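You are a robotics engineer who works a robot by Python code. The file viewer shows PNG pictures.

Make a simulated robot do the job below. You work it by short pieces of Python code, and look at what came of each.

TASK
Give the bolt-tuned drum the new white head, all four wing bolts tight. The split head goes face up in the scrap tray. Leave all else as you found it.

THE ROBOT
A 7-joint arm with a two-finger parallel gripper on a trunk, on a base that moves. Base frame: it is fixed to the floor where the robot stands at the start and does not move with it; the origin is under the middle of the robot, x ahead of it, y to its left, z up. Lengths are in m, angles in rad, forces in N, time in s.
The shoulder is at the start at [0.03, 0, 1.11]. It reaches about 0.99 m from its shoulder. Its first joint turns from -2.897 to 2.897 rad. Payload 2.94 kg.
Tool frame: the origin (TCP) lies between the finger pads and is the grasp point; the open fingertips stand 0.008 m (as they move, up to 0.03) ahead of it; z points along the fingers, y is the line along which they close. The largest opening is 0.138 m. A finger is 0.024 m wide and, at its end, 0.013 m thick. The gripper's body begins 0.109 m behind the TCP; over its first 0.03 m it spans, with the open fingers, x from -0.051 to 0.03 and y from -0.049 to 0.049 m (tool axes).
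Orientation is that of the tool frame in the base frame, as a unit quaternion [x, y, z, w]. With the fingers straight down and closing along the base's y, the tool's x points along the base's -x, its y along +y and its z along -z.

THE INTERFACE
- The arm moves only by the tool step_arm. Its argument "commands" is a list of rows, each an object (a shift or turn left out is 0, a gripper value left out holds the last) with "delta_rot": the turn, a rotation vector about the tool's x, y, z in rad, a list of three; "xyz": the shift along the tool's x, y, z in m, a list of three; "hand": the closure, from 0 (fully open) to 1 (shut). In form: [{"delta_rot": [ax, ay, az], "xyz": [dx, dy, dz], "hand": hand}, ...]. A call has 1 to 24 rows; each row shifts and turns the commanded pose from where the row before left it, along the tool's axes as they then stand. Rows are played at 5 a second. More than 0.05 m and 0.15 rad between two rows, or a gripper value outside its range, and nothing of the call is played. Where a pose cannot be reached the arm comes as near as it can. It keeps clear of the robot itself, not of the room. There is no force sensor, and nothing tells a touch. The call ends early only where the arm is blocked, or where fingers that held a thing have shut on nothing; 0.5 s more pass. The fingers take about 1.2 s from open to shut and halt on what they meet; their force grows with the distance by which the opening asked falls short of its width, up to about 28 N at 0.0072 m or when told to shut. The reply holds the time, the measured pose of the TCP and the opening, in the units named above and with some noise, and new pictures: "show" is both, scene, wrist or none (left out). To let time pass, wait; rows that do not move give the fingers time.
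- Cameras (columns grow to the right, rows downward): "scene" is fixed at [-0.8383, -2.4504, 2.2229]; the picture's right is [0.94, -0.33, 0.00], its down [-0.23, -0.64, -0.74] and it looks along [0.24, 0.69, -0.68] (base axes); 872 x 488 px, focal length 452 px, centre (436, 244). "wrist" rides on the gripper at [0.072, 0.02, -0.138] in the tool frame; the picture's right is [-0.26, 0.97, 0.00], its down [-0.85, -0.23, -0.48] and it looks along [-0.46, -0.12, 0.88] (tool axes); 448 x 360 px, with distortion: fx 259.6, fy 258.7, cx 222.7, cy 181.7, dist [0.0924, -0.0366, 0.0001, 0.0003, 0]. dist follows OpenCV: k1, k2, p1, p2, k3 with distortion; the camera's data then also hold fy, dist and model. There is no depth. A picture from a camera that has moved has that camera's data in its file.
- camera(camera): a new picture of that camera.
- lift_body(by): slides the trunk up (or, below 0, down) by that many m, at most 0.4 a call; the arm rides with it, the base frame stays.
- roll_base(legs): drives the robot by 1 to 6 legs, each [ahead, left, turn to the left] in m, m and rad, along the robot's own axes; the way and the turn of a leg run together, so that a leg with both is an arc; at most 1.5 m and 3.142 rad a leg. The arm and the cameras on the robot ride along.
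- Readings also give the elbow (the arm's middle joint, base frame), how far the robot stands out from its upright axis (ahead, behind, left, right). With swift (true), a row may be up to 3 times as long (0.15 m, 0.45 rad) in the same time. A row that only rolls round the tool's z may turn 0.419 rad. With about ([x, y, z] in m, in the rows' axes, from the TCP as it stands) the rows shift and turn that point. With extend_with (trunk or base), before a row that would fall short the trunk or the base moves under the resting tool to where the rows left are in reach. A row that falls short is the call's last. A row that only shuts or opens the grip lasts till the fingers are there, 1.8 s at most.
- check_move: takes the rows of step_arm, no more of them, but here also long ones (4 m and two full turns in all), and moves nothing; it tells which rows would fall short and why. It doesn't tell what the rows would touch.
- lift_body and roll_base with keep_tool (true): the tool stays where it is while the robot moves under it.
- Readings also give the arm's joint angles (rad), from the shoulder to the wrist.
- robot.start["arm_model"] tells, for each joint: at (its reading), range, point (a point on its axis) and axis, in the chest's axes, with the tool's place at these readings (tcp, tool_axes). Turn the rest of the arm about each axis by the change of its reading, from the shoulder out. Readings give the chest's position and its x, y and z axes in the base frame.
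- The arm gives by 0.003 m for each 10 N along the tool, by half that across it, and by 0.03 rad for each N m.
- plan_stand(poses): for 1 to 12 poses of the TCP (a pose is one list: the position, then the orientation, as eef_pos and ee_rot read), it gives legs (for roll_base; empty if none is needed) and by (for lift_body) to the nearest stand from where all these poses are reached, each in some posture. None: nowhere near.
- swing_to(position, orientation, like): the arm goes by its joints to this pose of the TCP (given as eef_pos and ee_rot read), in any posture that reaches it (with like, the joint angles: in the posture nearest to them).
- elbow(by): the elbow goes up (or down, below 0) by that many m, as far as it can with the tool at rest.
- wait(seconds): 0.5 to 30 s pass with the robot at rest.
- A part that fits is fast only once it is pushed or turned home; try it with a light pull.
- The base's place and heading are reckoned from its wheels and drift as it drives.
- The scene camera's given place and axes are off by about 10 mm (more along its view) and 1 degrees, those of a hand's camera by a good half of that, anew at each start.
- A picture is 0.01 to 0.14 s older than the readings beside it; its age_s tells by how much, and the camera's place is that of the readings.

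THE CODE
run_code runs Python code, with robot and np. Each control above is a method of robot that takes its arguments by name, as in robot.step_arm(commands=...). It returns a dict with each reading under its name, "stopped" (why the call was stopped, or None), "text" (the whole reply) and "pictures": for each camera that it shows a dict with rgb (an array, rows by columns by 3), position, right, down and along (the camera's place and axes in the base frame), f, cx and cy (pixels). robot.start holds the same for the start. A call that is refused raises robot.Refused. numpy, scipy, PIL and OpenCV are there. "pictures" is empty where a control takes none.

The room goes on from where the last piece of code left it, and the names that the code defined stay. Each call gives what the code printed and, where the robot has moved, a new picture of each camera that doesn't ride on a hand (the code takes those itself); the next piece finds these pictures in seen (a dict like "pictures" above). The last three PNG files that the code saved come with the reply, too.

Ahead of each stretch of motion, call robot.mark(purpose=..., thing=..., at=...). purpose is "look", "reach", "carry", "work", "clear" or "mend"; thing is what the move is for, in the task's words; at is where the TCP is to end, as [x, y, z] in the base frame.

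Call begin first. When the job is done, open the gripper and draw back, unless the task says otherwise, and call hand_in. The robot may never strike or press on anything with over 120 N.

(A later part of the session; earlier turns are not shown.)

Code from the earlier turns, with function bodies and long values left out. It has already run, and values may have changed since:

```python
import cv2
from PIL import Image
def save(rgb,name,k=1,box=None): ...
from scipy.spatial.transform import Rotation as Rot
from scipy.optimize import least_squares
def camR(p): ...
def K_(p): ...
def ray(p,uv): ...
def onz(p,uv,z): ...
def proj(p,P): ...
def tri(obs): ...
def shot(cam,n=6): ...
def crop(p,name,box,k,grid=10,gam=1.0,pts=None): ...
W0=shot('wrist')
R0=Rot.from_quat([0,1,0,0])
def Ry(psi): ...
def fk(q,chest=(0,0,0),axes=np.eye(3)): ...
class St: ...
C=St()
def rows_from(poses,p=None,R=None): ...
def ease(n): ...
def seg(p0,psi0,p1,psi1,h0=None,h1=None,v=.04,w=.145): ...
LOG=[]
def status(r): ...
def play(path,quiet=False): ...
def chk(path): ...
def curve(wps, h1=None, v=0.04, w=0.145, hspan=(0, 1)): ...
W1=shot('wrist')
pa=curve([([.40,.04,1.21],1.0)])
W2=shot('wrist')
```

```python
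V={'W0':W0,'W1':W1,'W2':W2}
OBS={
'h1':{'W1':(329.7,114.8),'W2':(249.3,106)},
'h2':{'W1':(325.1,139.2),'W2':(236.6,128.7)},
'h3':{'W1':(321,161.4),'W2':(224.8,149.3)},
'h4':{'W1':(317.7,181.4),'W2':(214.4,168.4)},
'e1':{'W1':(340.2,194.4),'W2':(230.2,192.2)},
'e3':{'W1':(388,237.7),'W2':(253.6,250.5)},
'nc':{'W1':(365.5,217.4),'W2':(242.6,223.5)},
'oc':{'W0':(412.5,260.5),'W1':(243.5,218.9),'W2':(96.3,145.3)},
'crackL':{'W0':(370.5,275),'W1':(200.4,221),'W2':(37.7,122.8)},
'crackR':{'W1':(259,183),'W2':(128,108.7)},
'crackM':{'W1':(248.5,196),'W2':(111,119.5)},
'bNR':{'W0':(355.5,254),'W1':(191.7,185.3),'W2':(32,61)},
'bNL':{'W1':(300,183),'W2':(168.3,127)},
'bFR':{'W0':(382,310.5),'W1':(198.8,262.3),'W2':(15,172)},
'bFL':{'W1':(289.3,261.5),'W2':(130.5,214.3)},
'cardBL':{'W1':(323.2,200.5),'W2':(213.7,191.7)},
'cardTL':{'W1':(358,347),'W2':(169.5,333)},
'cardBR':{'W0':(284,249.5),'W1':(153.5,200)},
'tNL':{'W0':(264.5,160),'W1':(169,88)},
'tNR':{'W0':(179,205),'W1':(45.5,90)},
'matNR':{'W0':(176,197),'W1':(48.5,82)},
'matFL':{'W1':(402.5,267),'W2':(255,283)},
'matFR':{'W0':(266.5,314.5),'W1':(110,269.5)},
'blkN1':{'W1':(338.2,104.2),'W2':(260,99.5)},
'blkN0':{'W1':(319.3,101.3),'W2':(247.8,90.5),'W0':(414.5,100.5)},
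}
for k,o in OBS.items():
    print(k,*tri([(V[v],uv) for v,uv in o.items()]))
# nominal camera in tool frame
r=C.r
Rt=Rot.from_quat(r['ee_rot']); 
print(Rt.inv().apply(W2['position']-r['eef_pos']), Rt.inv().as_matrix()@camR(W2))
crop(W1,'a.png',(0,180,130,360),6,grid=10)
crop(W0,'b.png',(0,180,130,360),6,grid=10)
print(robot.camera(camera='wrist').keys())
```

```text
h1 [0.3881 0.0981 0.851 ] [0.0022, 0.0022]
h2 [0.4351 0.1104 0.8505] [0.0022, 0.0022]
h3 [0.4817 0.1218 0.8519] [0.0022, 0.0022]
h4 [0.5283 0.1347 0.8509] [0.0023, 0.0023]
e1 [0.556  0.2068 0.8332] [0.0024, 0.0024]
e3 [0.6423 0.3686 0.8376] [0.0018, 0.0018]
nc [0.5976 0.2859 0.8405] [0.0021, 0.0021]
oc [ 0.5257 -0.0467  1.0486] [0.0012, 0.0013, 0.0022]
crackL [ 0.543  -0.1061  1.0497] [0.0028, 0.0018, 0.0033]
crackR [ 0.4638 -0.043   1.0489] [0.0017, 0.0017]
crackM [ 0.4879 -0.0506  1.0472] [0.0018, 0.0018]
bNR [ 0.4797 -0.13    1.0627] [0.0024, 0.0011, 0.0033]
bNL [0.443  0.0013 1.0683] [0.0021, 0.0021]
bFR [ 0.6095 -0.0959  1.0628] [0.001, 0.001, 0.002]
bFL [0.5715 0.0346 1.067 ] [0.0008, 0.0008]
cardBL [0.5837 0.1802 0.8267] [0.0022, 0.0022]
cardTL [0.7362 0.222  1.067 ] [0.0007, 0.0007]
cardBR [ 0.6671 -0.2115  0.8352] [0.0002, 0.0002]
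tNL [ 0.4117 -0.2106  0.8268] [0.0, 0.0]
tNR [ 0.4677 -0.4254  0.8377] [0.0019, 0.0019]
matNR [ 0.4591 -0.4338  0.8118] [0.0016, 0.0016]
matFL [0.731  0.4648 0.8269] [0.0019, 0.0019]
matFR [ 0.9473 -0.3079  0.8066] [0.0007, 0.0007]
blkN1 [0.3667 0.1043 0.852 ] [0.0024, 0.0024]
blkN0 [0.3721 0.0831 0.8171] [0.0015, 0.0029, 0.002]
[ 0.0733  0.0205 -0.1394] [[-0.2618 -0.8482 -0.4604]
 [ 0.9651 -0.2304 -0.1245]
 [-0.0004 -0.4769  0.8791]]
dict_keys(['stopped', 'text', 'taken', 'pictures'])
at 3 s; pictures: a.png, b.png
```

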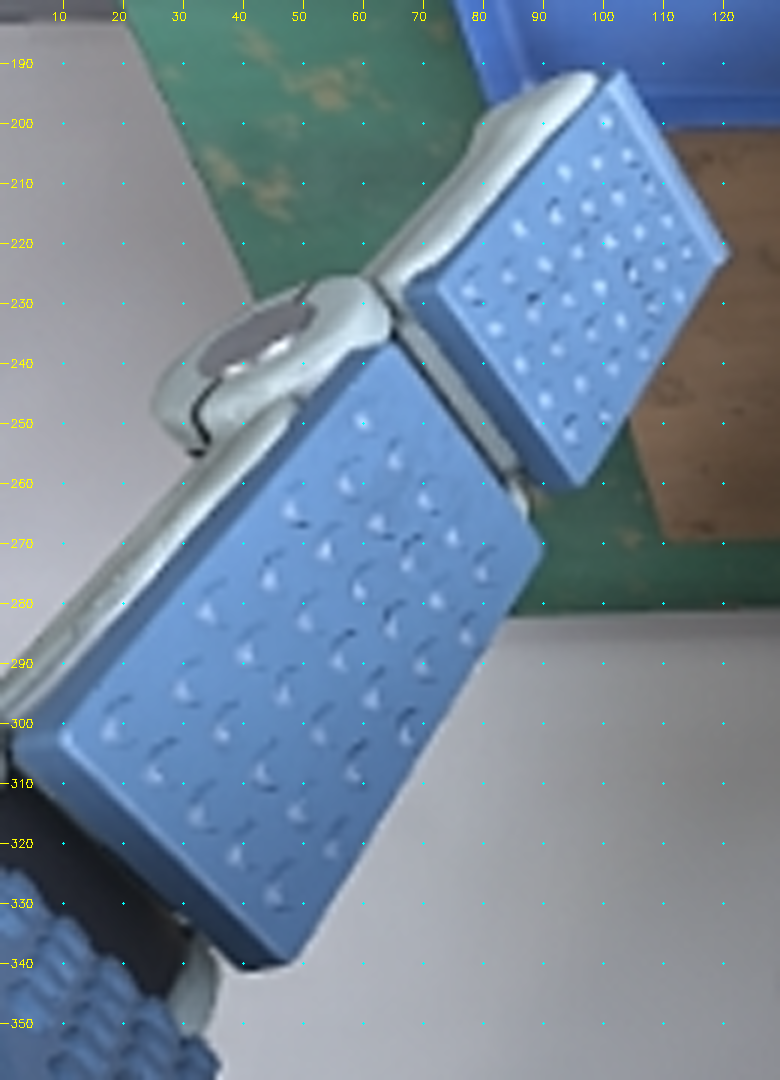

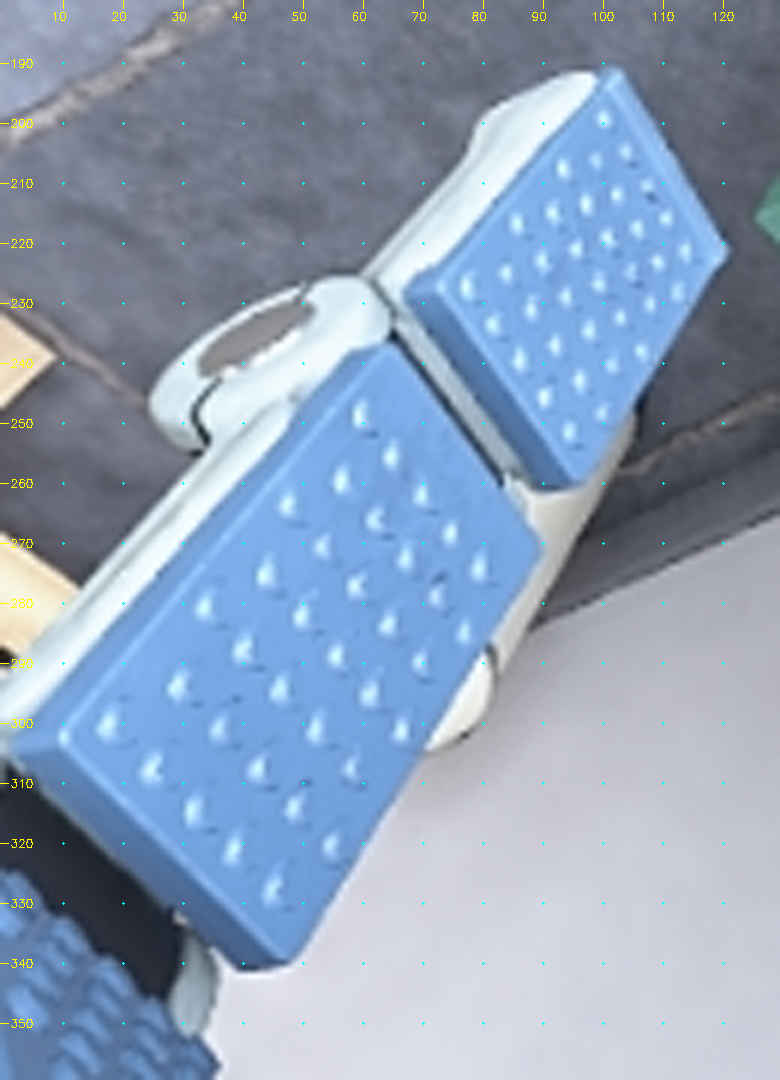

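```python
for i in range(4):
    q=robot.camera(camera='wrist')['pictures']['wrist']; print(q['position'],q['right'],q['along'])
print(r['eef_pos'],r['ee_rot'],r['chest position'],r['chest axes'],r['robot x, y, heading'])
print(fk(r['joint angles'],np.array(r['chest position'])))
for rr,W in ((robot.start,W0),(LOG[0],W1),(LOG[1],W2)):
    Rt=Rot.from_quat(rr['ee_rot']); print(Rt.inv().apply(W['position']-rr['eef_pos']), (Rt.inv().as_matrix()@camR(W)).T.ravel())
```

```text
[ 0.344  -0.0105  1.3472] [-0.6718  0.7407 -0.0011] [ 0.3523  0.3183 -0.8802]
[ 0.344  -0.0105  1.3472] [-0.6718  0.7407 -0.0011] [ 0.3523  0.3183 -0.8802]
[ 0.344  -0.0105  1.3472] [-0.6718  0.7407 -0.0011] [ 0.3523  0.3183 -0.8802]
[ 0.344  -0.0105  1.3472] [-0.6718  0.7407 -0.0011] [ 0.3523  0.3183 -0.8802]
[0.4006, 0.0398, 1.2076] [-0.48, 0.877, -0.001, -0.001] [-0.0002, 0.0005, 1.1107] [[1.0, 0.0, 0.0], [0.0, 1.0, -0.0001], [0.0, 0.0001, 1.0]] [0.0024, 0.0024, -0.004]
(array([0.3998, 0.0406, 1.2087]), array([[-0.5411, -0.841 , -0.0018],
       [-0.841 ,  0.5411, -0.0014],
       [ 0.0021,  0.0007, -1.    ]]))
[ 0.072   0.0184 -0.1386] [-0.2641  0.9645 -0.0007 -0.8483 -0.2326 -0.4758 -0.459  -0.125   0.8796]
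[ 0.0739  0.019  -0.1377] [-0.2622  0.965  -0.0018 -0.8482 -0.2314 -0.4763 -0.46   -0.1235  0.8793]
[ 0.0733  0.0205 -0.1394] [-0.2618  0.9651 -0.0004 -0.8482 -0.2304 -0.4769 -0.4604 -0.1245  0.8791]
at 3 s; pictures: none, as the robot has not moved
```

```python
Mn_R=Rot.from_matrix(R0.inv().as_matrix()@camR(W0)); Mn_t=np.array([.0722,.0197,-.1382])
def toolpose(p):
    q=p.get('raw',p)
    R=Rot.from_matrix(camR(q))*Mn_R.inv(); return np.array(q['position'])-R.apply(Mn_t),R
def withmount(p,m,T=None):
    P,R=toolpose(p) if T is None else T
    Rc=(R*Mn_R*Rot.from_rotvec(m[3:6])).as_matrix()
    q=dict(p); q['raw']=p.get('raw',p)
    q['position']=P+R.apply(Mn_t+m[:3]); q['right'],q['down'],q['along']=Rc.T
    return q
FING=[((1,1,0),(342.3,131.8)),((-1,1,0),(343.8,171.3)),((1,1,1),(377,157.7)),((-1,1,1),(376.3,202.3)),
      ((1,-1,0),(103,190.8)),((-1,-1,0),(121.2,221.7)),((1,-1,1),(72.3,227)),((-1,-1,1),(96.3,261))]
GROUPS=[['h1','h2','h3','h4','blkN1'],['oc','crackL','crackR','crackM'],['bNR','bNL','bFR','bFL'],['matNR','matFL','matFR','blkN0'],['e1','e3'],['tNL','tNR'],['cardBL','cardBR']]
SIG={}
def BA(usef=True,verbose=True):
    names=list(OBS)
    X0=np.array([tri([(V[v],uv) for v,uv in OBS[k].items()])[0] for k in names])
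    def res(x,rep=False):
        m=x[:6];f=x[6:9];X=x[9:].reshape(-1,3)
        cams={v:withmount(V[v],m) for v in V}
        out=[m[:3]/.006,m[3:]/.01,[(f[0]-.012)/.001,(f[1]-.008)/.001,(f[2]+.02)/.02]]
        for k,P in zip(names,X):
            sg=SIG.get(k,.3 if k[0] in 'heon' else .8)
            e=[proj(cams[v],P)[0]-uv for v,uv in OBS[k].items()]
            out+= [a/sg for a in e]
            if rep: print(k,P,np.round(e,1).tolist())
        for g in GROUPS:
            z=np.array([X[names.index(k),2] for k in g if k in names]); out.append((z-z.mean())/.0004)
        if usef:
            ct=withmount(W0,m,(np.zeros(3),Rot.identity()))
            e=[proj(ct,[a*f[0],b*.069,f[1+c]])[0]-uv for (a,b,c),uv in FING]
            out+=[a/.7 for a in e]
            if rep: print('fing',f,np.round(e,1).tolist())
        return np.concatenate(out)
    s=least_squares(res,np.r_[np.zeros(6),.012,.008,-.02,X0.ravel()],loss='soft_l1',x_scale=.001)
    cov=np.linalg.inv(s.jac.T@s.jac)
    print('mount',s.x[:6],'sd',np.sqrt(np.diag(cov))[:6],'cost',s.cost)
    if verbose: res(s.x,True)
    return s.x[:6],dict(zip(names,s.x[9:].reshape(-1,3)))
m,X=BA(False,False)
m,X=BA(True)
```

```text
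mount [-0.0012  0.0151 -0.0005 -0.0124  0.008  -0.0185] sd [0.0038 0.003  0.006  0.0053 0.0048 0.0088] cost 12.225037474624006
mount [-0.0017  0.0009  0.0129 -0.0139 -0.0004  0.0003] sd [0.0004 0.0006 0.0012 0.0032 0.0032 0.002 ] cost 31.814073348310554
h1 [0.3963 0.1067 0.8287] [[-0.1, 0.3], [0.3, -0.1]]
h2 [0.4444 0.1192 0.8287] [[-0.1, 0.3], [0.2, -0.2]]
h3 [0.4926 0.1316 0.8287] [[-0.1, 0.2], [0.3, -0.1]]
h4 [0.5403 0.1447 0.8287] [[-0.1, 0.3], [0.3, -0.2]]
e1 [0.5698 0.2197 0.8096] [[-0.1, 0.3], [0.3, -0.2]]
e3 [0.6627 0.3918 0.8096] [[-0.1, 0.1], [0.1, -0.1]]
nc [0.6141 0.303  0.8153] [[-0.1, 0.2], [0.2, -0.1]]
oc [ 0.5331 -0.0434  1.0348] [[0.0, -1.4], [0.1, 0.5], [-0.2, -0.1]]
crackL [ 0.5521 -0.1038  1.0349] [[-1.1, -0.5], [0.4, 0.9], [0.1, -0.1]]
crackR [ 0.4695 -0.0392  1.0348] [[0.1, 0.4], [0.1, -0.3]]
crackM [ 0.4931 -0.0469  1.0348] [[0.3, 0.6], [-0.1, -0.4]]
bNR [ 0.4858 -0.1277  1.0501] [[0.3, -0.1], [-0.1, 0.9], [0.0, -0.4]]
bNL [0.4498 0.0062 1.0502] [[-0.8, 0.4], [0.9, -0.1]]
bFR [ 0.6173 -0.0932  1.0502] [[0.3, -1.6], [-0.1, 0.1], [-0.3, 0.2]]
bFL [0.5818 0.0405 1.0502] [[-0.3, -0.5], [0.1, 0.5]]
cardBL [0.5927 0.1868 0.8142] [[0.3, 0.4], [-0.1, -0.5]]
cardTL [0.7504 0.2323 1.0538] [[0.0, -0.1], [-0.1, 0.1]]
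cardBR [ 0.6861 -0.2112  0.8143] [[0.1, -1.2], [-0.3, 0.6]]
tNL [ 0.4199 -0.2093  0.8174] [[1.2, -0.3], [-1.1, 0.0]]
tNR [ 0.4803 -0.4294  0.8174] [[-0.2, -0.5], [-0.0, 0.4]]
matNR [ 0.4702 -0.4356  0.7954] [[0.3, -0.4], [-0.3, 0.2]]
matFL [0.7591 0.497  0.7954] [[-0.1, 0.2], [0.2, -0.2]]
matFR [ 0.9657 -0.3087  0.7954] [[0.3, -0.6], [-0.4, 0.3]]
blkN1 [0.3744 0.1133 0.8287] [[-0.2, 0.3], [0.4, -0.2]]
blkN0 [0.3816 0.0899 0.7954] [[-0.2, 0.6], [-0.4, -0.2], [0.2, -1.1]]
fing [ 0.0115  0.0078 -0.026 ] [[0.2, -0.8], [0.6, -2.1], [-0.7, -0.4], [-0.4, 0.5], [-0.6, 0.2], [-1.1, -0.8], [0.5, 1.1], [0.5, 0.9]]
at 3 s; pictures: none, as the robot has not moved
```

```python
robot.mark(purpose='reach',thing='near-left wing bolt',at=[.449,.006,1.125])
pa=curve([([.435,.015,1.165],-.15)],h1=.5)
chk(pa)
r=play(pa); W3=shot('wrist'); crop(W3,'a.png',(0,0,448,360),2.8,grid=20)
pa=curve([([.449,.006,1.125],-1.32)],h1=.8)
chk(pa)
r=play(pa); W4=shot('wrist'); crop(W4,'b.png',(0,0,448,360),2.8,grid=20)
V['W3']=W3;V['W4']=W4
```

```text
every row is in reach
t 6.0 pos [0.4345 0.0146 1.1645] err mm [-0.5 -0.4 -0.5] rot err [-0.002  0.004  0.002] psi -0.150 grip 0.0693 q [ 0.21  0.06  0.26  1.7  -0.02  1.39  0.2 ] stopped None
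every row is in reach
t 8.5 pos [0.4488 0.0049 1.1243] err mm [-0.2 -1.1 -0.7] rot err [-0.003  0.002 -0.003] psi -1.320 grip 0.0266 q [ 0.16  0.12  0.18  1.75 -0.02  1.28  1.36] stopped None
at 9 s; pictures: scene, a.png, b.png
```

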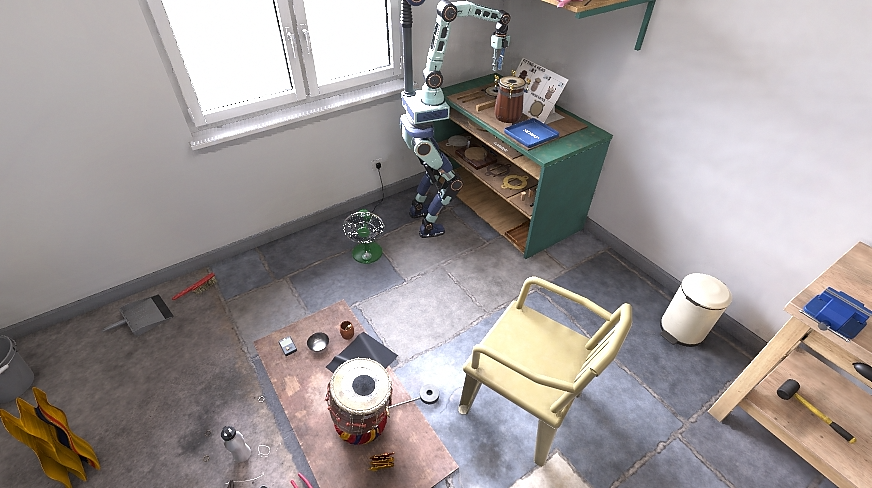

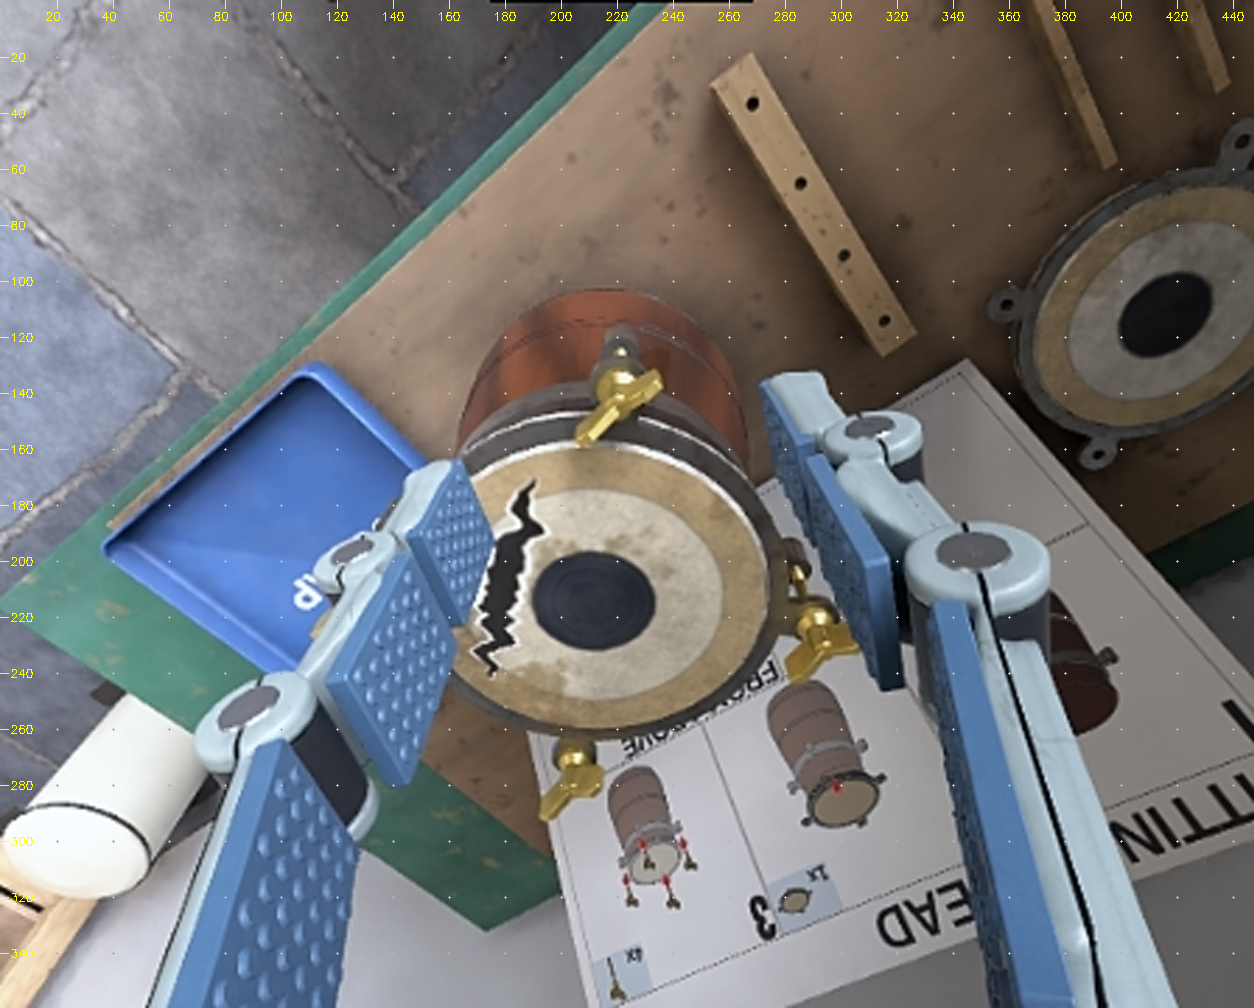

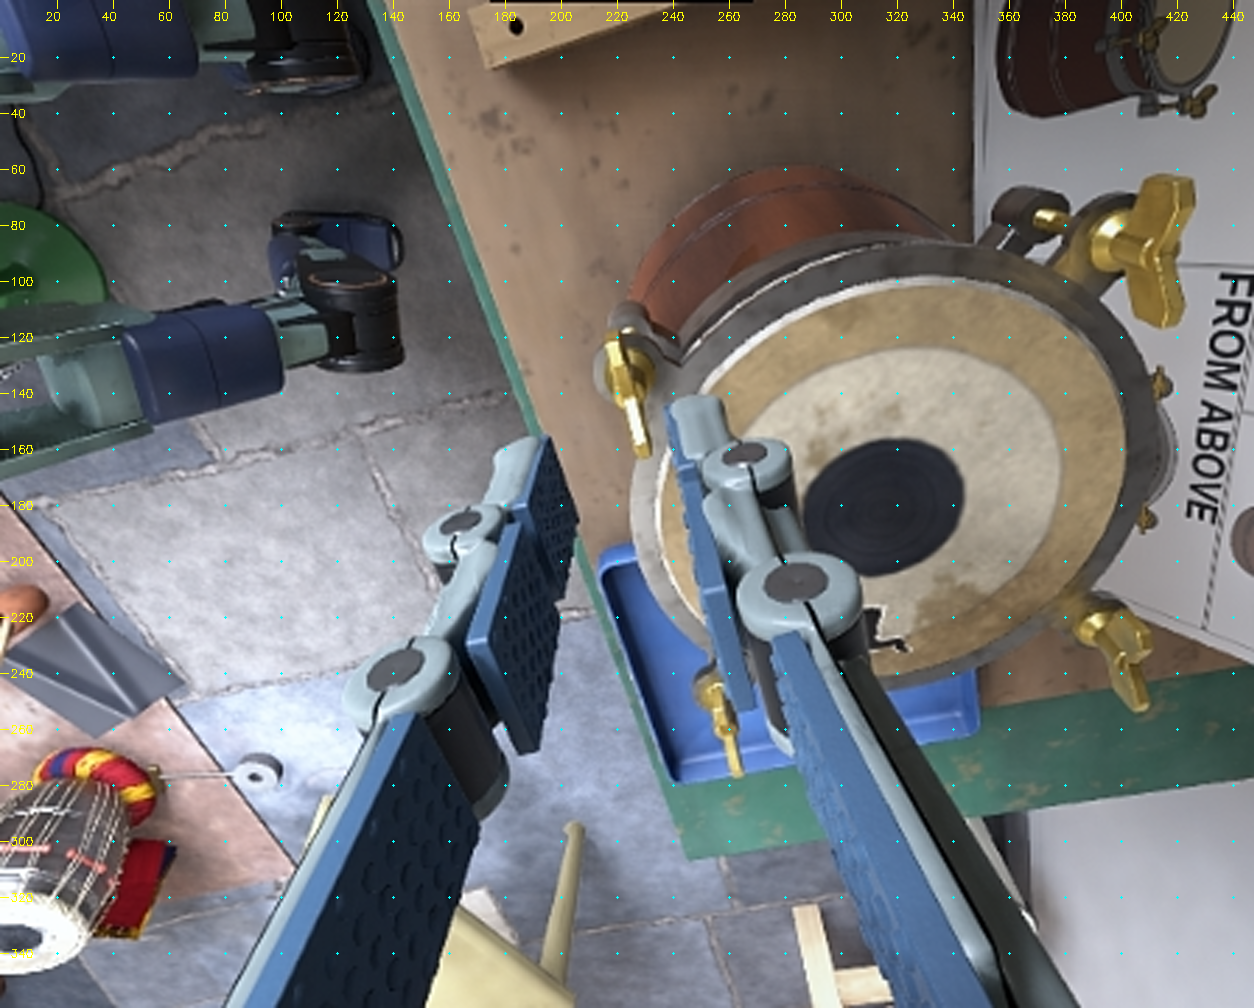

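```python
crop(W3,'a.png',(160,110,320,300),6,grid=10)
crop(W4,'b.png',(180,95,290,290),6,grid=10)
crop(W4,'c.png',(280,55,440,260),6,grid=10)
def blob(p,uv,rad,dark=True):
    g=p['rgb'].astype(float).mean(2); u,v=uv
    for it in range(3):
        yy,xx=np.mgrid[:g.shape[0],:g.shape[1]]; d=np.hypot(xx-u,yy-v)
        bg=np.median(g[(d>rad)&(d<rad+1.2)]); mk=d<=rad
        w=np.clip((bg-g[mk])/(bg-g[mk].min())-.15,0,.7)
        u,v=(xx[mk]*w).sum()/w.sum(),(yy[mk]*w).sum()/w.sum()
    return (round(u,2),round(v,2))
for k,uv in dict(h1=(268.3,36.5),h2=(285.5,65),h3=(301,90.7),h4=(315.3,114),e1=(359.3,108.3)).items(): OBS[k]['W3']=uv
OBS['h1']['W4']=(184,9.2)
OBS['e4']={'W2':(206.8,233),'W3':(392,162)}
OBS['e2']={'W2':(280.7,212.8),'W3':(443.3,50)}
for k in ['h1','h2','h3','h4','e1','e2','e3','e4']:
    for v in OBS[k]:
        b=blob(V[v],OBS[k][v],3.5 if k[0]=='h' else 2.6); print(k,v,OBS[k][v],b); OBS[k][v]=b
```

```text
h1 W1 (329.7, 114.8) (np.float64(329.74), np.float64(114.89))
h1 W2 (249.3, 106) (np.float64(249.23), np.float64(106.11))
h1 W3 (268.3, 36.5) (np.float64(268.38), np.float64(36.63))
h1 W4 (184, 9.2) (np.float64(183.92), np.float64(8.96))
h2 W1 (325.1, 139.2) (np.float64(325.07), np.float64(139.27))
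h2 W2 (236.6, 128.7) (np.float64(236.6), np.float64(128.83))
h2 W3 (285.5, 65) (np.float64(285.49), np.float64(65.03))
h3 W1 (321, 161.4) (np.float64(320.97), np.float64(161.5))
h3 W2 (224.8, 149.3) (np.float64(224.81), np.float64(149.52))
h3 W3 (301, 90.7) (np.float64(301.0), np.float64(90.77))
h4 W1 (317.7, 181.4) (np.float64(317.52), np.float64(181.64))
h4 W2 (214.4, 168.4) (np.float64(214.25), np.float64(168.54))
h4 W3 (315.3, 114) (np.float64(315.44), np.float64(114.09))
e1 W1 (340.2, 194.4) (np.float64(340.0), np.float64(194.62))
e1 W2 (230.2, 192.2) (np.float64(230.35), np.float64(192.22))
e1 W3 (359.3, 108.3) (np.float64(359.08), np.float64(108.31))
e2 W2 (280.7, 212.8) (np.float64(280.56), np.float64(212.98))
e2 W3 (443.3, 50) (np.float64(443.2), np.float64(50.14))
e3 W1 (388, 237.7) (np.float64(388.14), np.float64(237.66))
e3 W2 (253.6, 250.5) (np.float64(253.52), np.float64(250.56))
e4 W2 (206.8, 233) (np.float64(206.8), np.float64(233.22))
e4 W3 (392, 162) (np.float64(391.87), np.float64(161.94))
at 9 s; pictures: a.png, b.png, c.png
```

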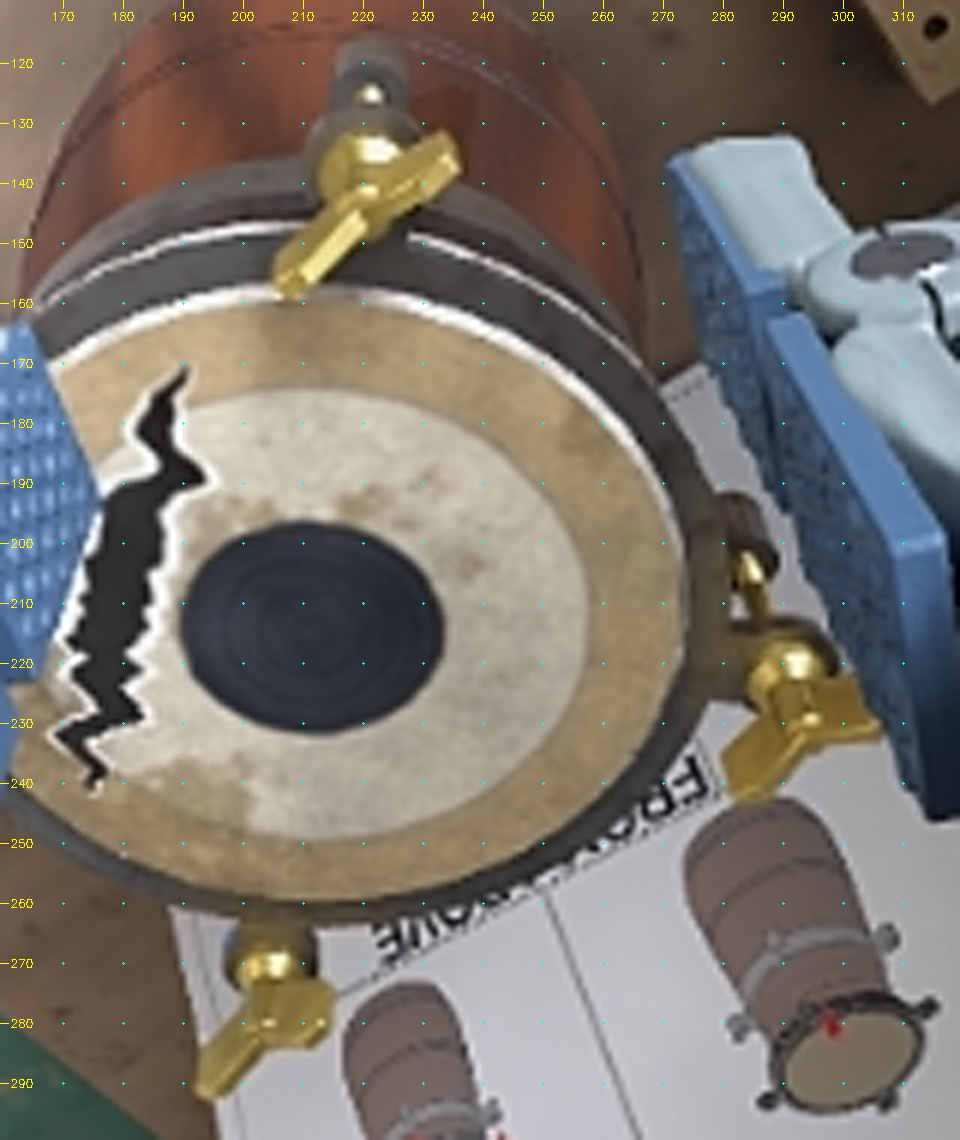

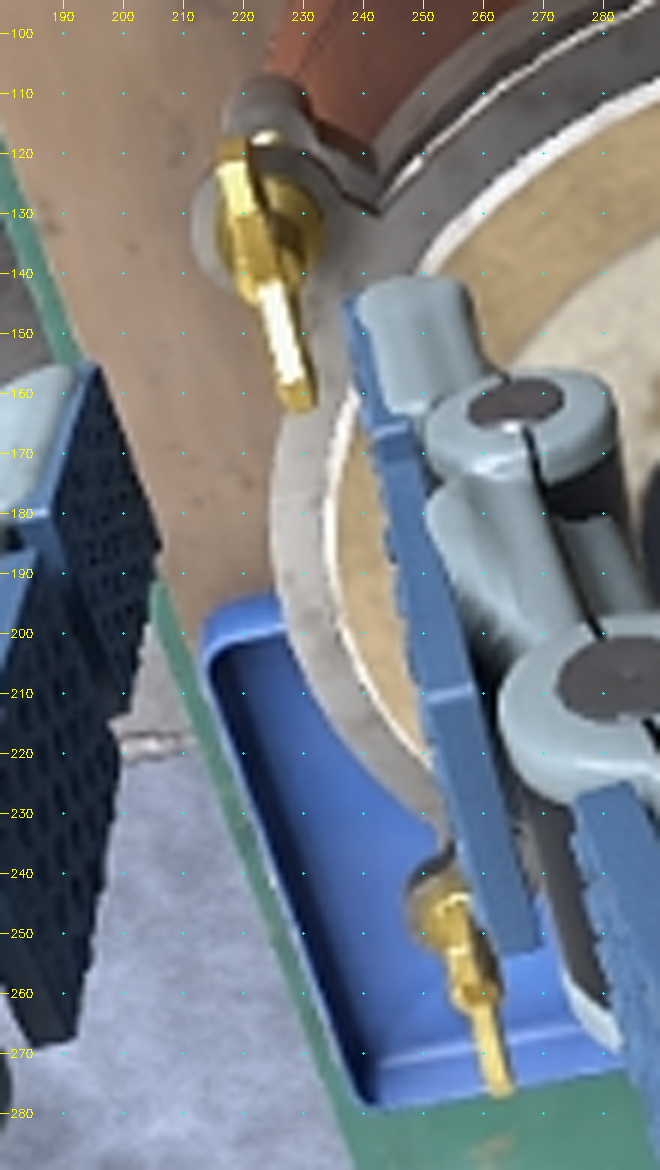

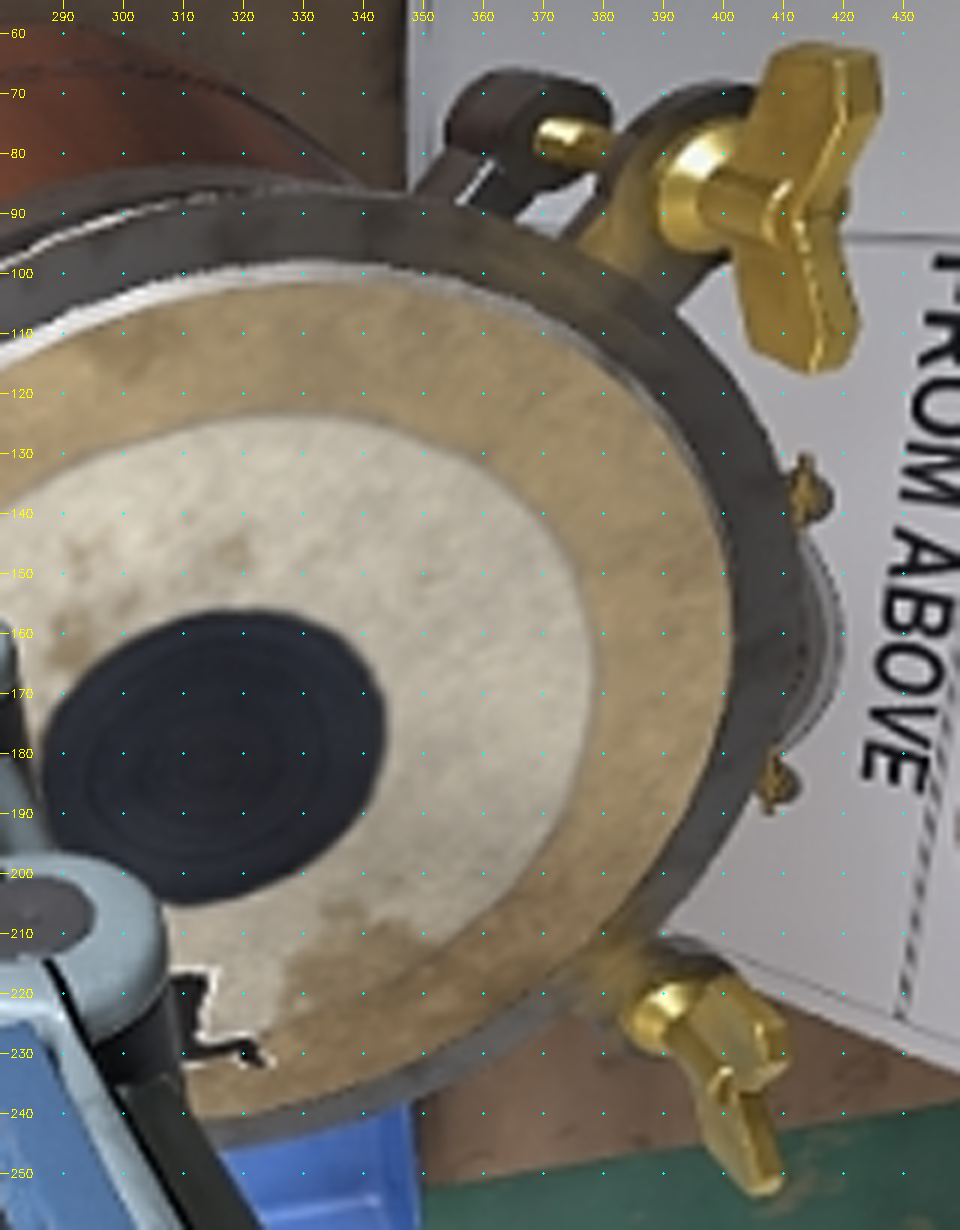

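```python
from scipy.ndimage import map_coordinates, gaussian_filter, gaussian_filter1d
OBS['oc'].update(W3=(211.5,214.3),W4=(315.5,181.3))
OBS['crackL'].update(W3=(175,241),W4=(324,232)); OBS['crackR']['W3']=(190.7,170.5); OBS['crackM']['W3']=(194,189.5)
OBS['bNL'].update(W3=(221,145.5),W4=(223,141)); OBS['bFL'].update(W3=(294.3,231),W4=(415,91)); OBS['bFR'].update(W3=(204.5,281.5),W4=(401.5,235.5)); OBS['bNR']['W4']=(259,261)
OBS['nc']['W3']=(415.5,112); OBS['cardBL']['W3']=(344.3,127); OBS['blkN1']['W3']=(268,17.7); OBS['matNR']['W3']=(38,186.5)
GROUPS[4]=['e1','e2','e3','e4']
m,X=BA(False,False)
m,X=BA(True)
def onz_many(p,uv,z):
    n=cv2.undistortPoints(np.array(uv,float).reshape(-1,1,2),K_(p),np.array(p['dist'],float))[:,0]
    v=np.c_[n,np.ones(len(n))]@camR(p).T; o=p['position']
    return o+v*((z-o[2])/v[:,2])[:,None]
def rect(p,c,z,half,res=.0005):
    n=int(round(2*half/res))+1; g=np.linspace(half,-half,n)
    xx,yy=np.meshgrid(g+c[0],g+c[1],indexing='ij')   # up=+x, left=+y
    P=np.c_[xx.ravel(),yy.ravel(),np.full(n*n,z)]
    uv=fproj(p,P).reshape(n,n,2).astype(np.float32)
    return cv2.remap(p['rgb'],uv[...,0],uv[...,1],cv2.INTER_CUBIC)
def fproj(p,P):
    c=(np.atleast_2d(P)-p['position'])@camR(p); x=c[:,0]/c[:,2];y=c[:,1]/c[:,2]
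    k1,k2,p1,p2,k3=p.get('dist',np.zeros(5)); r2=x*x+y*y; f=1+k1*r2+k2*r2*r2
    u=(x*f+2*p1*x*y+p2*(r2+2*x*x))*p['f']+p['cx']; v=(y*f+p1*(r2+2*y*y)+2*p2*x*y)*p.get('fy',p['f'])+p['cy']
    bad=(c[:,2]<=0)|(r2>2.5); u[bad]=-99;v[bad]=-99
    return np.c_[u,v]
ims=[rect(withmount(V[v],m),X['oc'],X['oc'][2],.12,.0005) for v in ['W1','W2','W3','W4']]
Image.fromarray(np.vstack([np.hstack(ims[:2]),np.hstack(ims[2:])])).save('a.png')
```

```text
mount [-0.0014  0.0009 -0.0028 -0.0155 -0.0046  0.0027] sd [0.0005 0.0006 0.0069 0.0012 0.0016 0.0016] cost 36.15561589039548
mount [-0.0016  0.0016  0.013  -0.0154 -0.0054  0.0011] sd [0.0003 0.0003 0.0011 0.0009 0.0012 0.0014] cost 48.42234410565726
h1 [0.3982 0.1058 0.8265] [[-0.2, 0.3], [0.1, -0.4], [-0.2, 0.0], [0.0, -0.4]]
h2 [0.4467 0.1187 0.8264] [[0.0, 0.4], [0.1, -0.3], [-0.0, 0.0]]
h3 [0.4953 0.1311 0.8264] [[0.0, 0.4], [0.2, -0.2], [-0.0, 0.0]]
h4 [0.5437 0.1439 0.8264] [[-0.0, 0.5], [0.1, -0.2], [0.0, -0.0]]
e1 [0.5755 0.2222 0.8014] [[-0.0, 0.1], [0.2, -0.2], [0.0, 0.1]]
e3 [0.6703 0.3967 0.8014] [[-0.1, 0.3], [0.3, -0.2]]
nc [0.6222 0.3091 0.8039] [[-0.1, 0.2], [0.5, -0.1], [-0.0, 0.0]]
oc [ 0.5354 -0.0444  1.0329] [[0.0, -1.4], [-0.1, 0.5], [-0.1, 0.2], [0.2, 0.2], [-0.8, 0.1]]
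crackL [ 0.554  -0.1055  1.0331] [[-1.5, -0.5], [0.1, 0.8], [0.2, -0.1], [-0.2, -0.1], [0.2, -0.4]]
crackR [ 0.471 -0.04   1.033] [[-0.2, 0.4], [0.1, -0.1], [0.0, -0.2]]
crackM [ 0.4947 -0.0479  1.033 ] [[0.1, 0.5], [0.0, -0.4], [0.1, -0.1]]
bNR [ 0.485  -0.1288  1.0511] [[1.0, -0.0], [-0.1, 0.4], [-0.2, -1.4], [0.2, -0.6]]
bNL [0.4502 0.0052 1.0512] [[-0.6, 0.6], [0.5, -0.3], [-0.9, -0.9], [0.8, -0.5]]
bFR [ 0.6176 -0.0945  1.0511] [[1.2, -0.9], [-0.0, 0.3], [-0.4, 0.1], [-1.5, -0.0], [0.2, -0.2]]
bFL [0.5841 0.0396 1.0511] [[-0.2, 0.7], [-0.6, 1.4], [-0.6, 0.7], [-1.5, -1.4]]
cardBL [0.5985 0.1901 0.8054] [[0.6, 0.3], [0.4, -0.4], [-0.3, 0.5]]
cardTL [0.7567 0.234  1.0508] [[-0.1, 0.2], [0.1, -0.1]]
cardBR [ 0.6944 -0.2146  0.8054] [[-0.2, -1.3], [-0.0, 0.9]]
tNL [ 0.4208 -0.2112  0.8161] [[1.3, -0.3], [-1.2, 0.0]]
tNR [ 0.481  -0.4327  0.8161] [[-0.2, -0.5], [-0.0, 0.4]]
matNR [ 0.4724 -0.4408  0.7898] [[0.1, -0.7], [0.0, 0.4], [-0.3, 0.2]]
matFL [0.7662 0.4999 0.7898] [[0.0, 0.4], [0.1, -0.4]]
matFR [ 0.9751 -0.3142  0.7898] [[0.1, -0.5], [-0.2, 0.3]]
blkN1 [0.3758 0.1129 0.8264] [[0.0, 0.2], [0.5, -0.4], [0.0, 0.3]]
blkN0 [0.3838 0.0902 0.7898] [[-0.2, 0.6], [-0.4, -0.1], [0.2, -1.5]]
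e4 [0.7106 0.2621 0.8014] [[0.0, -0.2], [0.1, 0.1]]
e2 [0.5361 0.3566 0.8014] [[0.1, -0.1], [0.0, 0.1]]
fing [ 0.0115  0.0078 -0.026 ] [[0.4, -0.9], [0.9, -2.1], [-0.7, -0.4], [-0.2, 0.7], [-0.1, 0.3], [-0.5, -0.7], [0.9, 1.1], [1.0, 0.9]]
at 9 s; pictures: a.png
```

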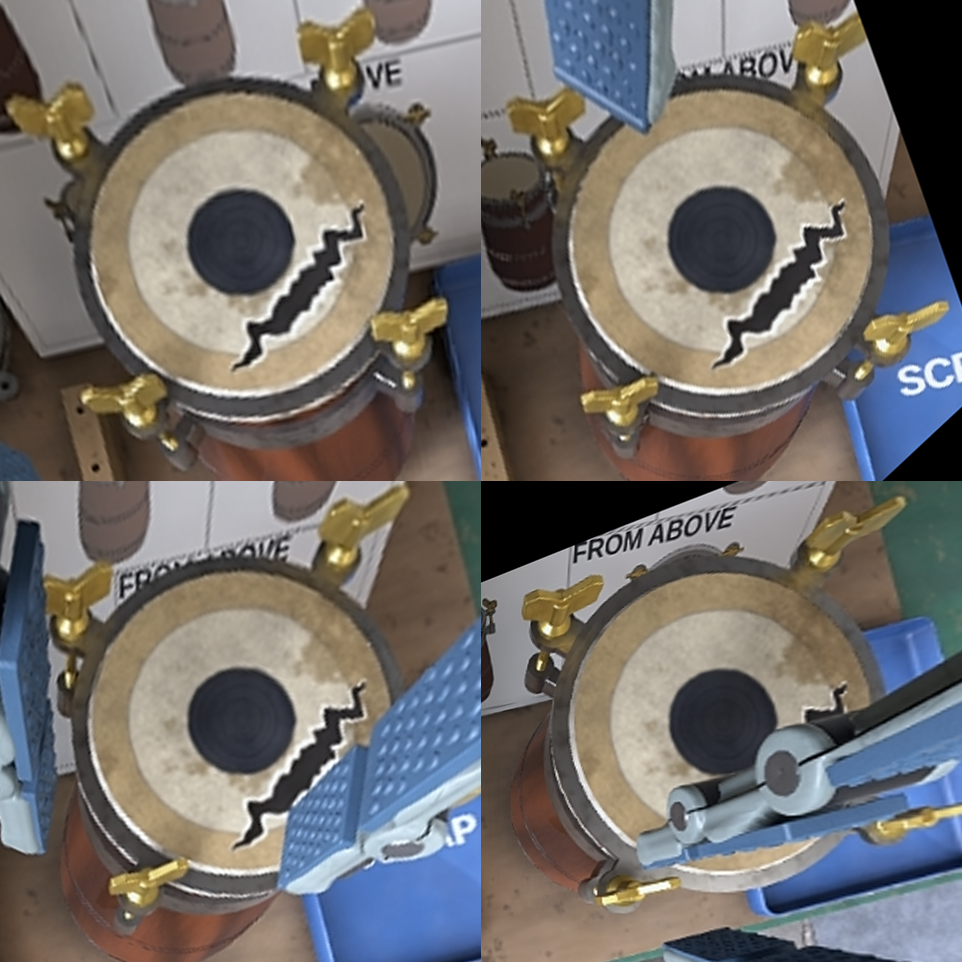

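```python
from scipy.ndimage import binary_fill_holes, grey_closing
def gold(p):
    a=p['rgb'].astype(float); R,G,B=a[...,0],a[...,1],a[...,2]
    s=(G-B)-.5*np.clip(R-G,0,None)
    return np.clip((s-30)/20,0,1)
SH=np.array([.009,-.020,-.018,-.015,.005,.0022, -.012, .019,-.006, .021,.003, .017,.007])
def bolt_parts(c,yaw,sh=None,R=None):
    rc,z0,z1,z2,rh,t,wz0,r1,wz1,r2,wz2,r3,wz3=SH if sh is None else sh
    a=np.linspace(0,2*np.pi,20,endpoint=False)
    ring=lambda r,z:np.c_[r*np.cos(a),r*np.sin(a),np.full(len(a),z)]
    parts=[np.vstack([ring(rc,z0),ring(rc,z1),ring(rh,z2)]),np.vstack([ring(rh,z2),ring(rh,0)])]
    for s in (1,-1):
        parts.append(np.array([[s*r,y,z] for r,z in [(.002,wz0),(r1,wz1),(r2,wz2),(r3,wz3),(.001,0)] for y in (t,-t)]))
    R=Rot.from_euler('z',yaw) if R is None else R
    return [R.apply(q)+c for q in parts]
def rend(p,parts,box,k=6):
    x0,y0,x1,y1=box; im=np.zeros(((y1-y0)*k,(x1-x0)*k),np.uint8)
    for q in parts:
        uv=((fproj(p,q)-[x0,y0]+.5)*k-.5)*16
        cv2.fillConvexPoly(im,cv2.convexHull(uv.round().astype(np.int32)),255,cv2.LINE_AA,4)
    return cv2.resize(im.astype(np.float32)/255,(x1-x0,y1-y0),interpolation=cv2.INTER_AREA)
def bbox(p,parts,mg=4):
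    uv=fproj(p,np.vstack(parts)); a=np.floor(uv.min(0)-mg).astype(int); b=np.ceil(uv.max(0)+mg).astype(int)
    return (max(a[0],0),max(a[1],0),min(b[0],448),min(b[1],360))
def tile(p,parts=(),c=None,half=32,k=5,lines=(),gam=1.):
    u,v=fproj(p,c if c is not None else np.vstack(parts).mean(0))[0]; x0,y0=int(u)-half,int(v)-half
    a=cv2.copyMakeBorder(p['rgb'],300,300,300,300,cv2.BORDER_CONSTANT)[y0+300:y0+300+2*half,x0+300:x0+300+2*half]
    a=(255*(a/255.)**gam).astype(np.uint8)
    a=cv2.resize(a,None,fx=k,fy=k,interpolation=cv2.INTER_CUBIC)
    for q in parts:
        uv=((fproj(p,q)-[x0,y0]+.5)*k-.5)*16
        cv2.polylines(a,[cv2.convexHull(uv.round().astype(np.int32))],True,(255,0,255),1,cv2.LINE_AA,4)
    for q in lines:
        uv=((fproj(p,q)-[x0,y0]+.5)*k-.5)*16
        cv2.polylines(a,[uv.round().astype(np.int32)],False,(0,255,0),1,cv2.LINE_AA,4)
    return a
def sheet(ims,name,cols=4):
    ims=list(ims)
    while len(ims)%cols: ims.append(np.zeros_like(ims[0]))
    Image.fromarray(np.vstack([np.hstack(ims[i:i+cols]) for i in range(0,len(ims),cols)])).save(name)
BN=['bNL','bFL','bFR','bNR']
data=[]
for i,b in enumerate(BN):
    for v in OBS[b]:
        if (b,v)==('bNR','W4'): continue
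        p=withmount(V[v],m); bx=bbox(p,bolt_parts(X[b],1.82)); g=grey_closing(gold(p),3)[bx[1]:bx[3],bx[0]:bx[2]]
        g=np.maximum(g,binary_fill_holes(g>.5)&(g<=.5)); data.append((i,p,bx,gaussian_filter(g,.7)))
def res(x):
    sh=x[13:]
    return np.concatenate([(gaussian_filter(rend(p,bolt_parts(np.r_[x[2*i:2*i+2],x[8]],x[9+i]*50,sh),bx),.7)-g).ravel() for i,p,bx,g in data]+[(sh-SH)/.002])
def gn(res,x,h=2e-4,it=10):
    x=np.array(x,float)
    for k in range(it):
        r=res(x); J=np.array([(res(x+h*e)-res(x-h*e))/(2*h) for e in np.eye(len(x))]).T
        d=np.linalg.lstsq(J,-r,rcond=None)[0]; x=x+d
        if np.abs(d).max()<1e-5: break
    return x,(res(x)**2).sum()
x,cst=gn(res,np.r_[np.ravel([X[b][:2] for b in BN]),1.051,[1.82/50]*4,SH])
print(x[:8].reshape(4,2),x[8],x[9:13]*50,x[13:],cst)
SH=x[13:]; BP={b:np.r_[x[2*i:2*i+2],x[8]] for i,b in enumerate(BN)}
cen=np.mean(list(BP.values()),0); print(cen,[(np.linalg.norm((BP[b]-cen)[:2]),np.arctan2(*(BP[b]-cen)[1::-1])%(np.pi/2)) for b in BN])
sheet([tile(p,bolt_parts(BP[BN[i]],x[9+i]*50),k=4) for i,p,bx,g in data],'a.png')
```

```text
[[ 0.4504  0.0051]
 [ 0.5838  0.0392]
 [ 0.6182 -0.0941]
 [ 0.4854 -0.1288]] 1.0525881136165853 [1.8339 1.8225 1.8759 1.8328] [ 0.0066 -0.0192 -0.0186 -0.0151  0.0019  0.0009 -0.0083  0.0162 -0.0032
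  0.0165  0.0046  0.0129  0.0066] 782.8324005401382
[ 0.5345 -0.0446  1.0526] [(np.float64(0.09766239715733983), np.float64(1.0359899812277042)), (np.float64(0.09727301004012735), np.float64(1.0389025129362508)), (np.float64(0.09725955987736169), np.float64(1.0377334725957201)), (np.float64(0.09744458537730027), np.float64(1.0430329698110015))]
at 9 s; pictures: a.png
```

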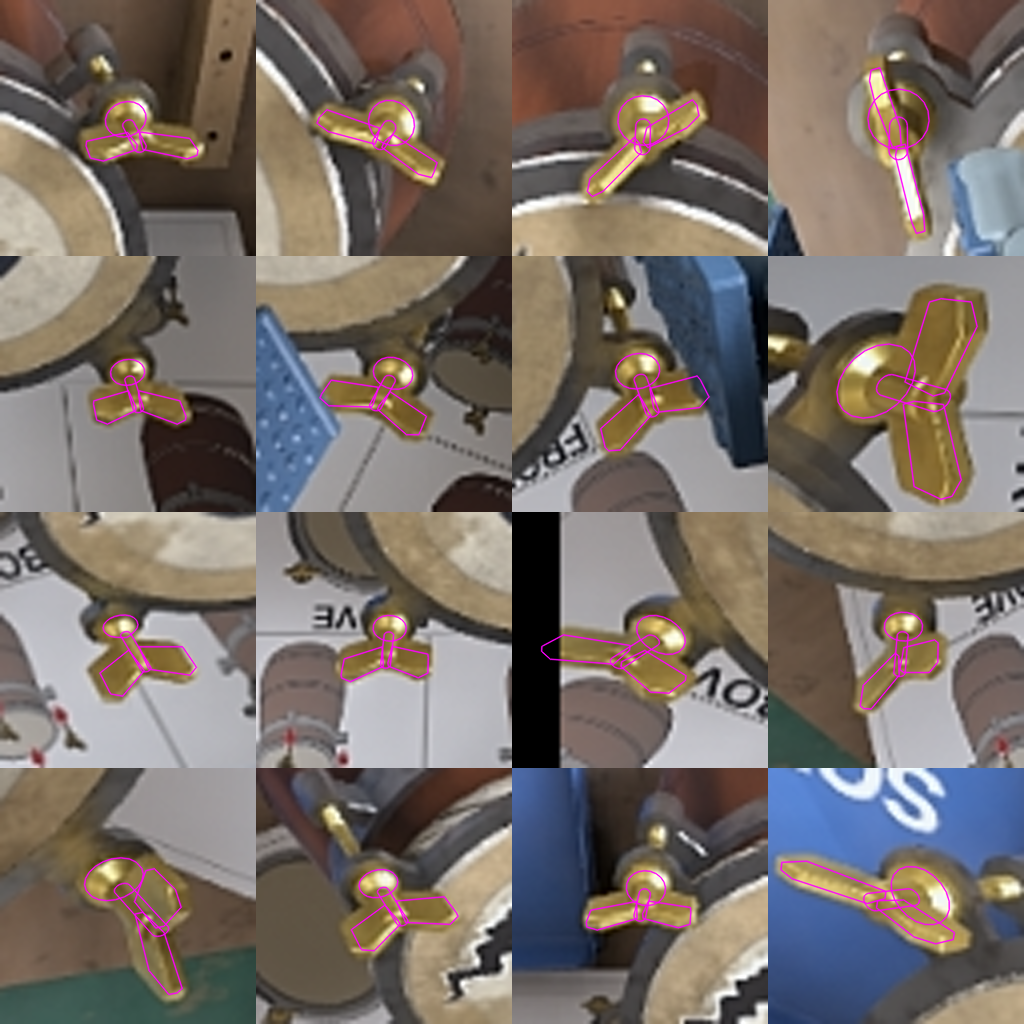

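```python
ct=withmount(W0,m,(np.zeros(3),Rot.identity()))
def onax(p,uv,ax,val):
    o,v=ray(p,uv); return o+v*(val-o[ax])/v[ax]
for uv,x_ in (((195.5,155),.0115),((206.2,185.5),-.0115),((237,144.5),.0115),((271,136.5),.0115),((164,163.5),.0115),((186.5,180),.0115),((241.5,166),.0115)):
    print(uv,onax(ct,uv,0,x_))
for k,rr in zip(['W1','W2','W3','W4'],LOG): print(toolpose(V[k])[0],rr['eef_pos'],(toolpose(V[k])[1]*R0.inv()).as_euler('zyx'))
def roll(p0,a0,p1,a1,w=.41,h=None):
    return seg(p0,a0,p1,a1,h1=h,w=w)
P=np.array([.4504,.0051,1.071])
def chkv(path):
    r=robot.check_move(commands=rows_from([(P,Ry(a),h) for P,a,h in path])); print(r['text'])
chkv([(P,a,None) for a in [-1.32,-2.5,-2.9,-3.0,-3.1,-3.2,-3.3,-3.4]])
chkv([(P,a,None) for a in [-1.32,0,2.5,2.9,3.0,3.1,3.2,3.3,3.4]])
```

```text
(195.5, 155) [ 0.0115 -0.0137  0.028 ]
(206.2, 185.5) [-0.0115 -0.0137  0.0272]
(237, 144.5) [0.0115 0.0136 0.0276]
(271, 136.5) [0.0115 0.0347 0.0262]
(164, 163.5) [ 0.0115 -0.035   0.0271]
(186.5, 180) [ 0.0115 -0.0155 -0.0043]
(241.5, 166) [ 0.0115  0.0145 -0.0037]
[ 0.3835 -0.1115  1.2178] [0.3847, -0.1103, 1.2182] [ 0.4991  0.005  -0.0022]
[0.3994 0.0395 1.2089] [0.4006, 0.0398, 1.2076] [ 1.0039 -0.0004 -0.0021]
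[0.4342 0.0144 1.1654] [0.4345, 0.0146, 1.1645] [-0.145   0.0039  0.0003]
[0.4487 0.0052 1.1249] [0.4488, 0.0049, 1.1243] [-1.3194  0.0036 -0.0039]
every row is in reach
every row is in reach
at 9 s; pictures: scene
```

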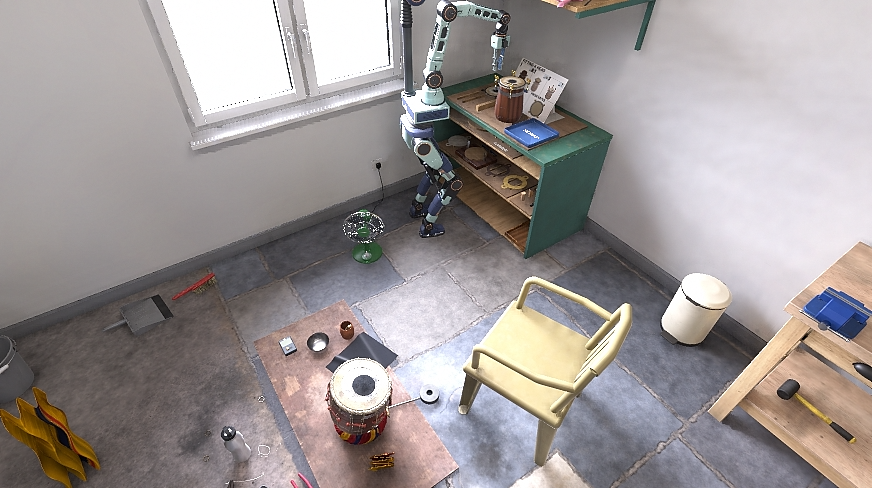

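```python
def actual():
    q=robot.camera(camera='wrist')['pictures']['wrist']; P,R=toolpose(q); e=(R*C.R.inv()).as_rotvec()
    return P,e
def look(n=4):
    w=withmount(shot('wrist',n),m); P,R=toolpose(w); e=(R*C.R.inv()).as_rotvec()
    print('  actual',P,'off mm',((P-C.p)*1000).round(2),'rot',e.round(4)); return w
def hand(wd): return 1-wd/.1381
robot.mark(purpose='reach',thing='near-left wing bolt',at=[.4504,.0051,1.070])
r=play(seg(C.p,C.psi,[.4506,.0056,1.070],-1.312,v=.025))
W5=look()
sheet([tile(W5,bolt_parts(BP['bNL'],1.83),half=60,k=8)],'a.png',1)
```

```text
t 9.7 pos [0.45   0.0033 1.0689] err mm [-0.6 -2.3 -1.1] rot err [ 0.001  0.002 -0.001] psi -1.312 grip 0.0266 q [ 0.15  0.16  0.18  1.86 -0.03  1.13  1.35] stopped None
  actual [0.4474 0.0027 1.0686] off mm [-3.22 -2.9  -1.41] rot [-0.0012  0.0036  0.0006]
at 10 s; pictures: scene, a.png
```

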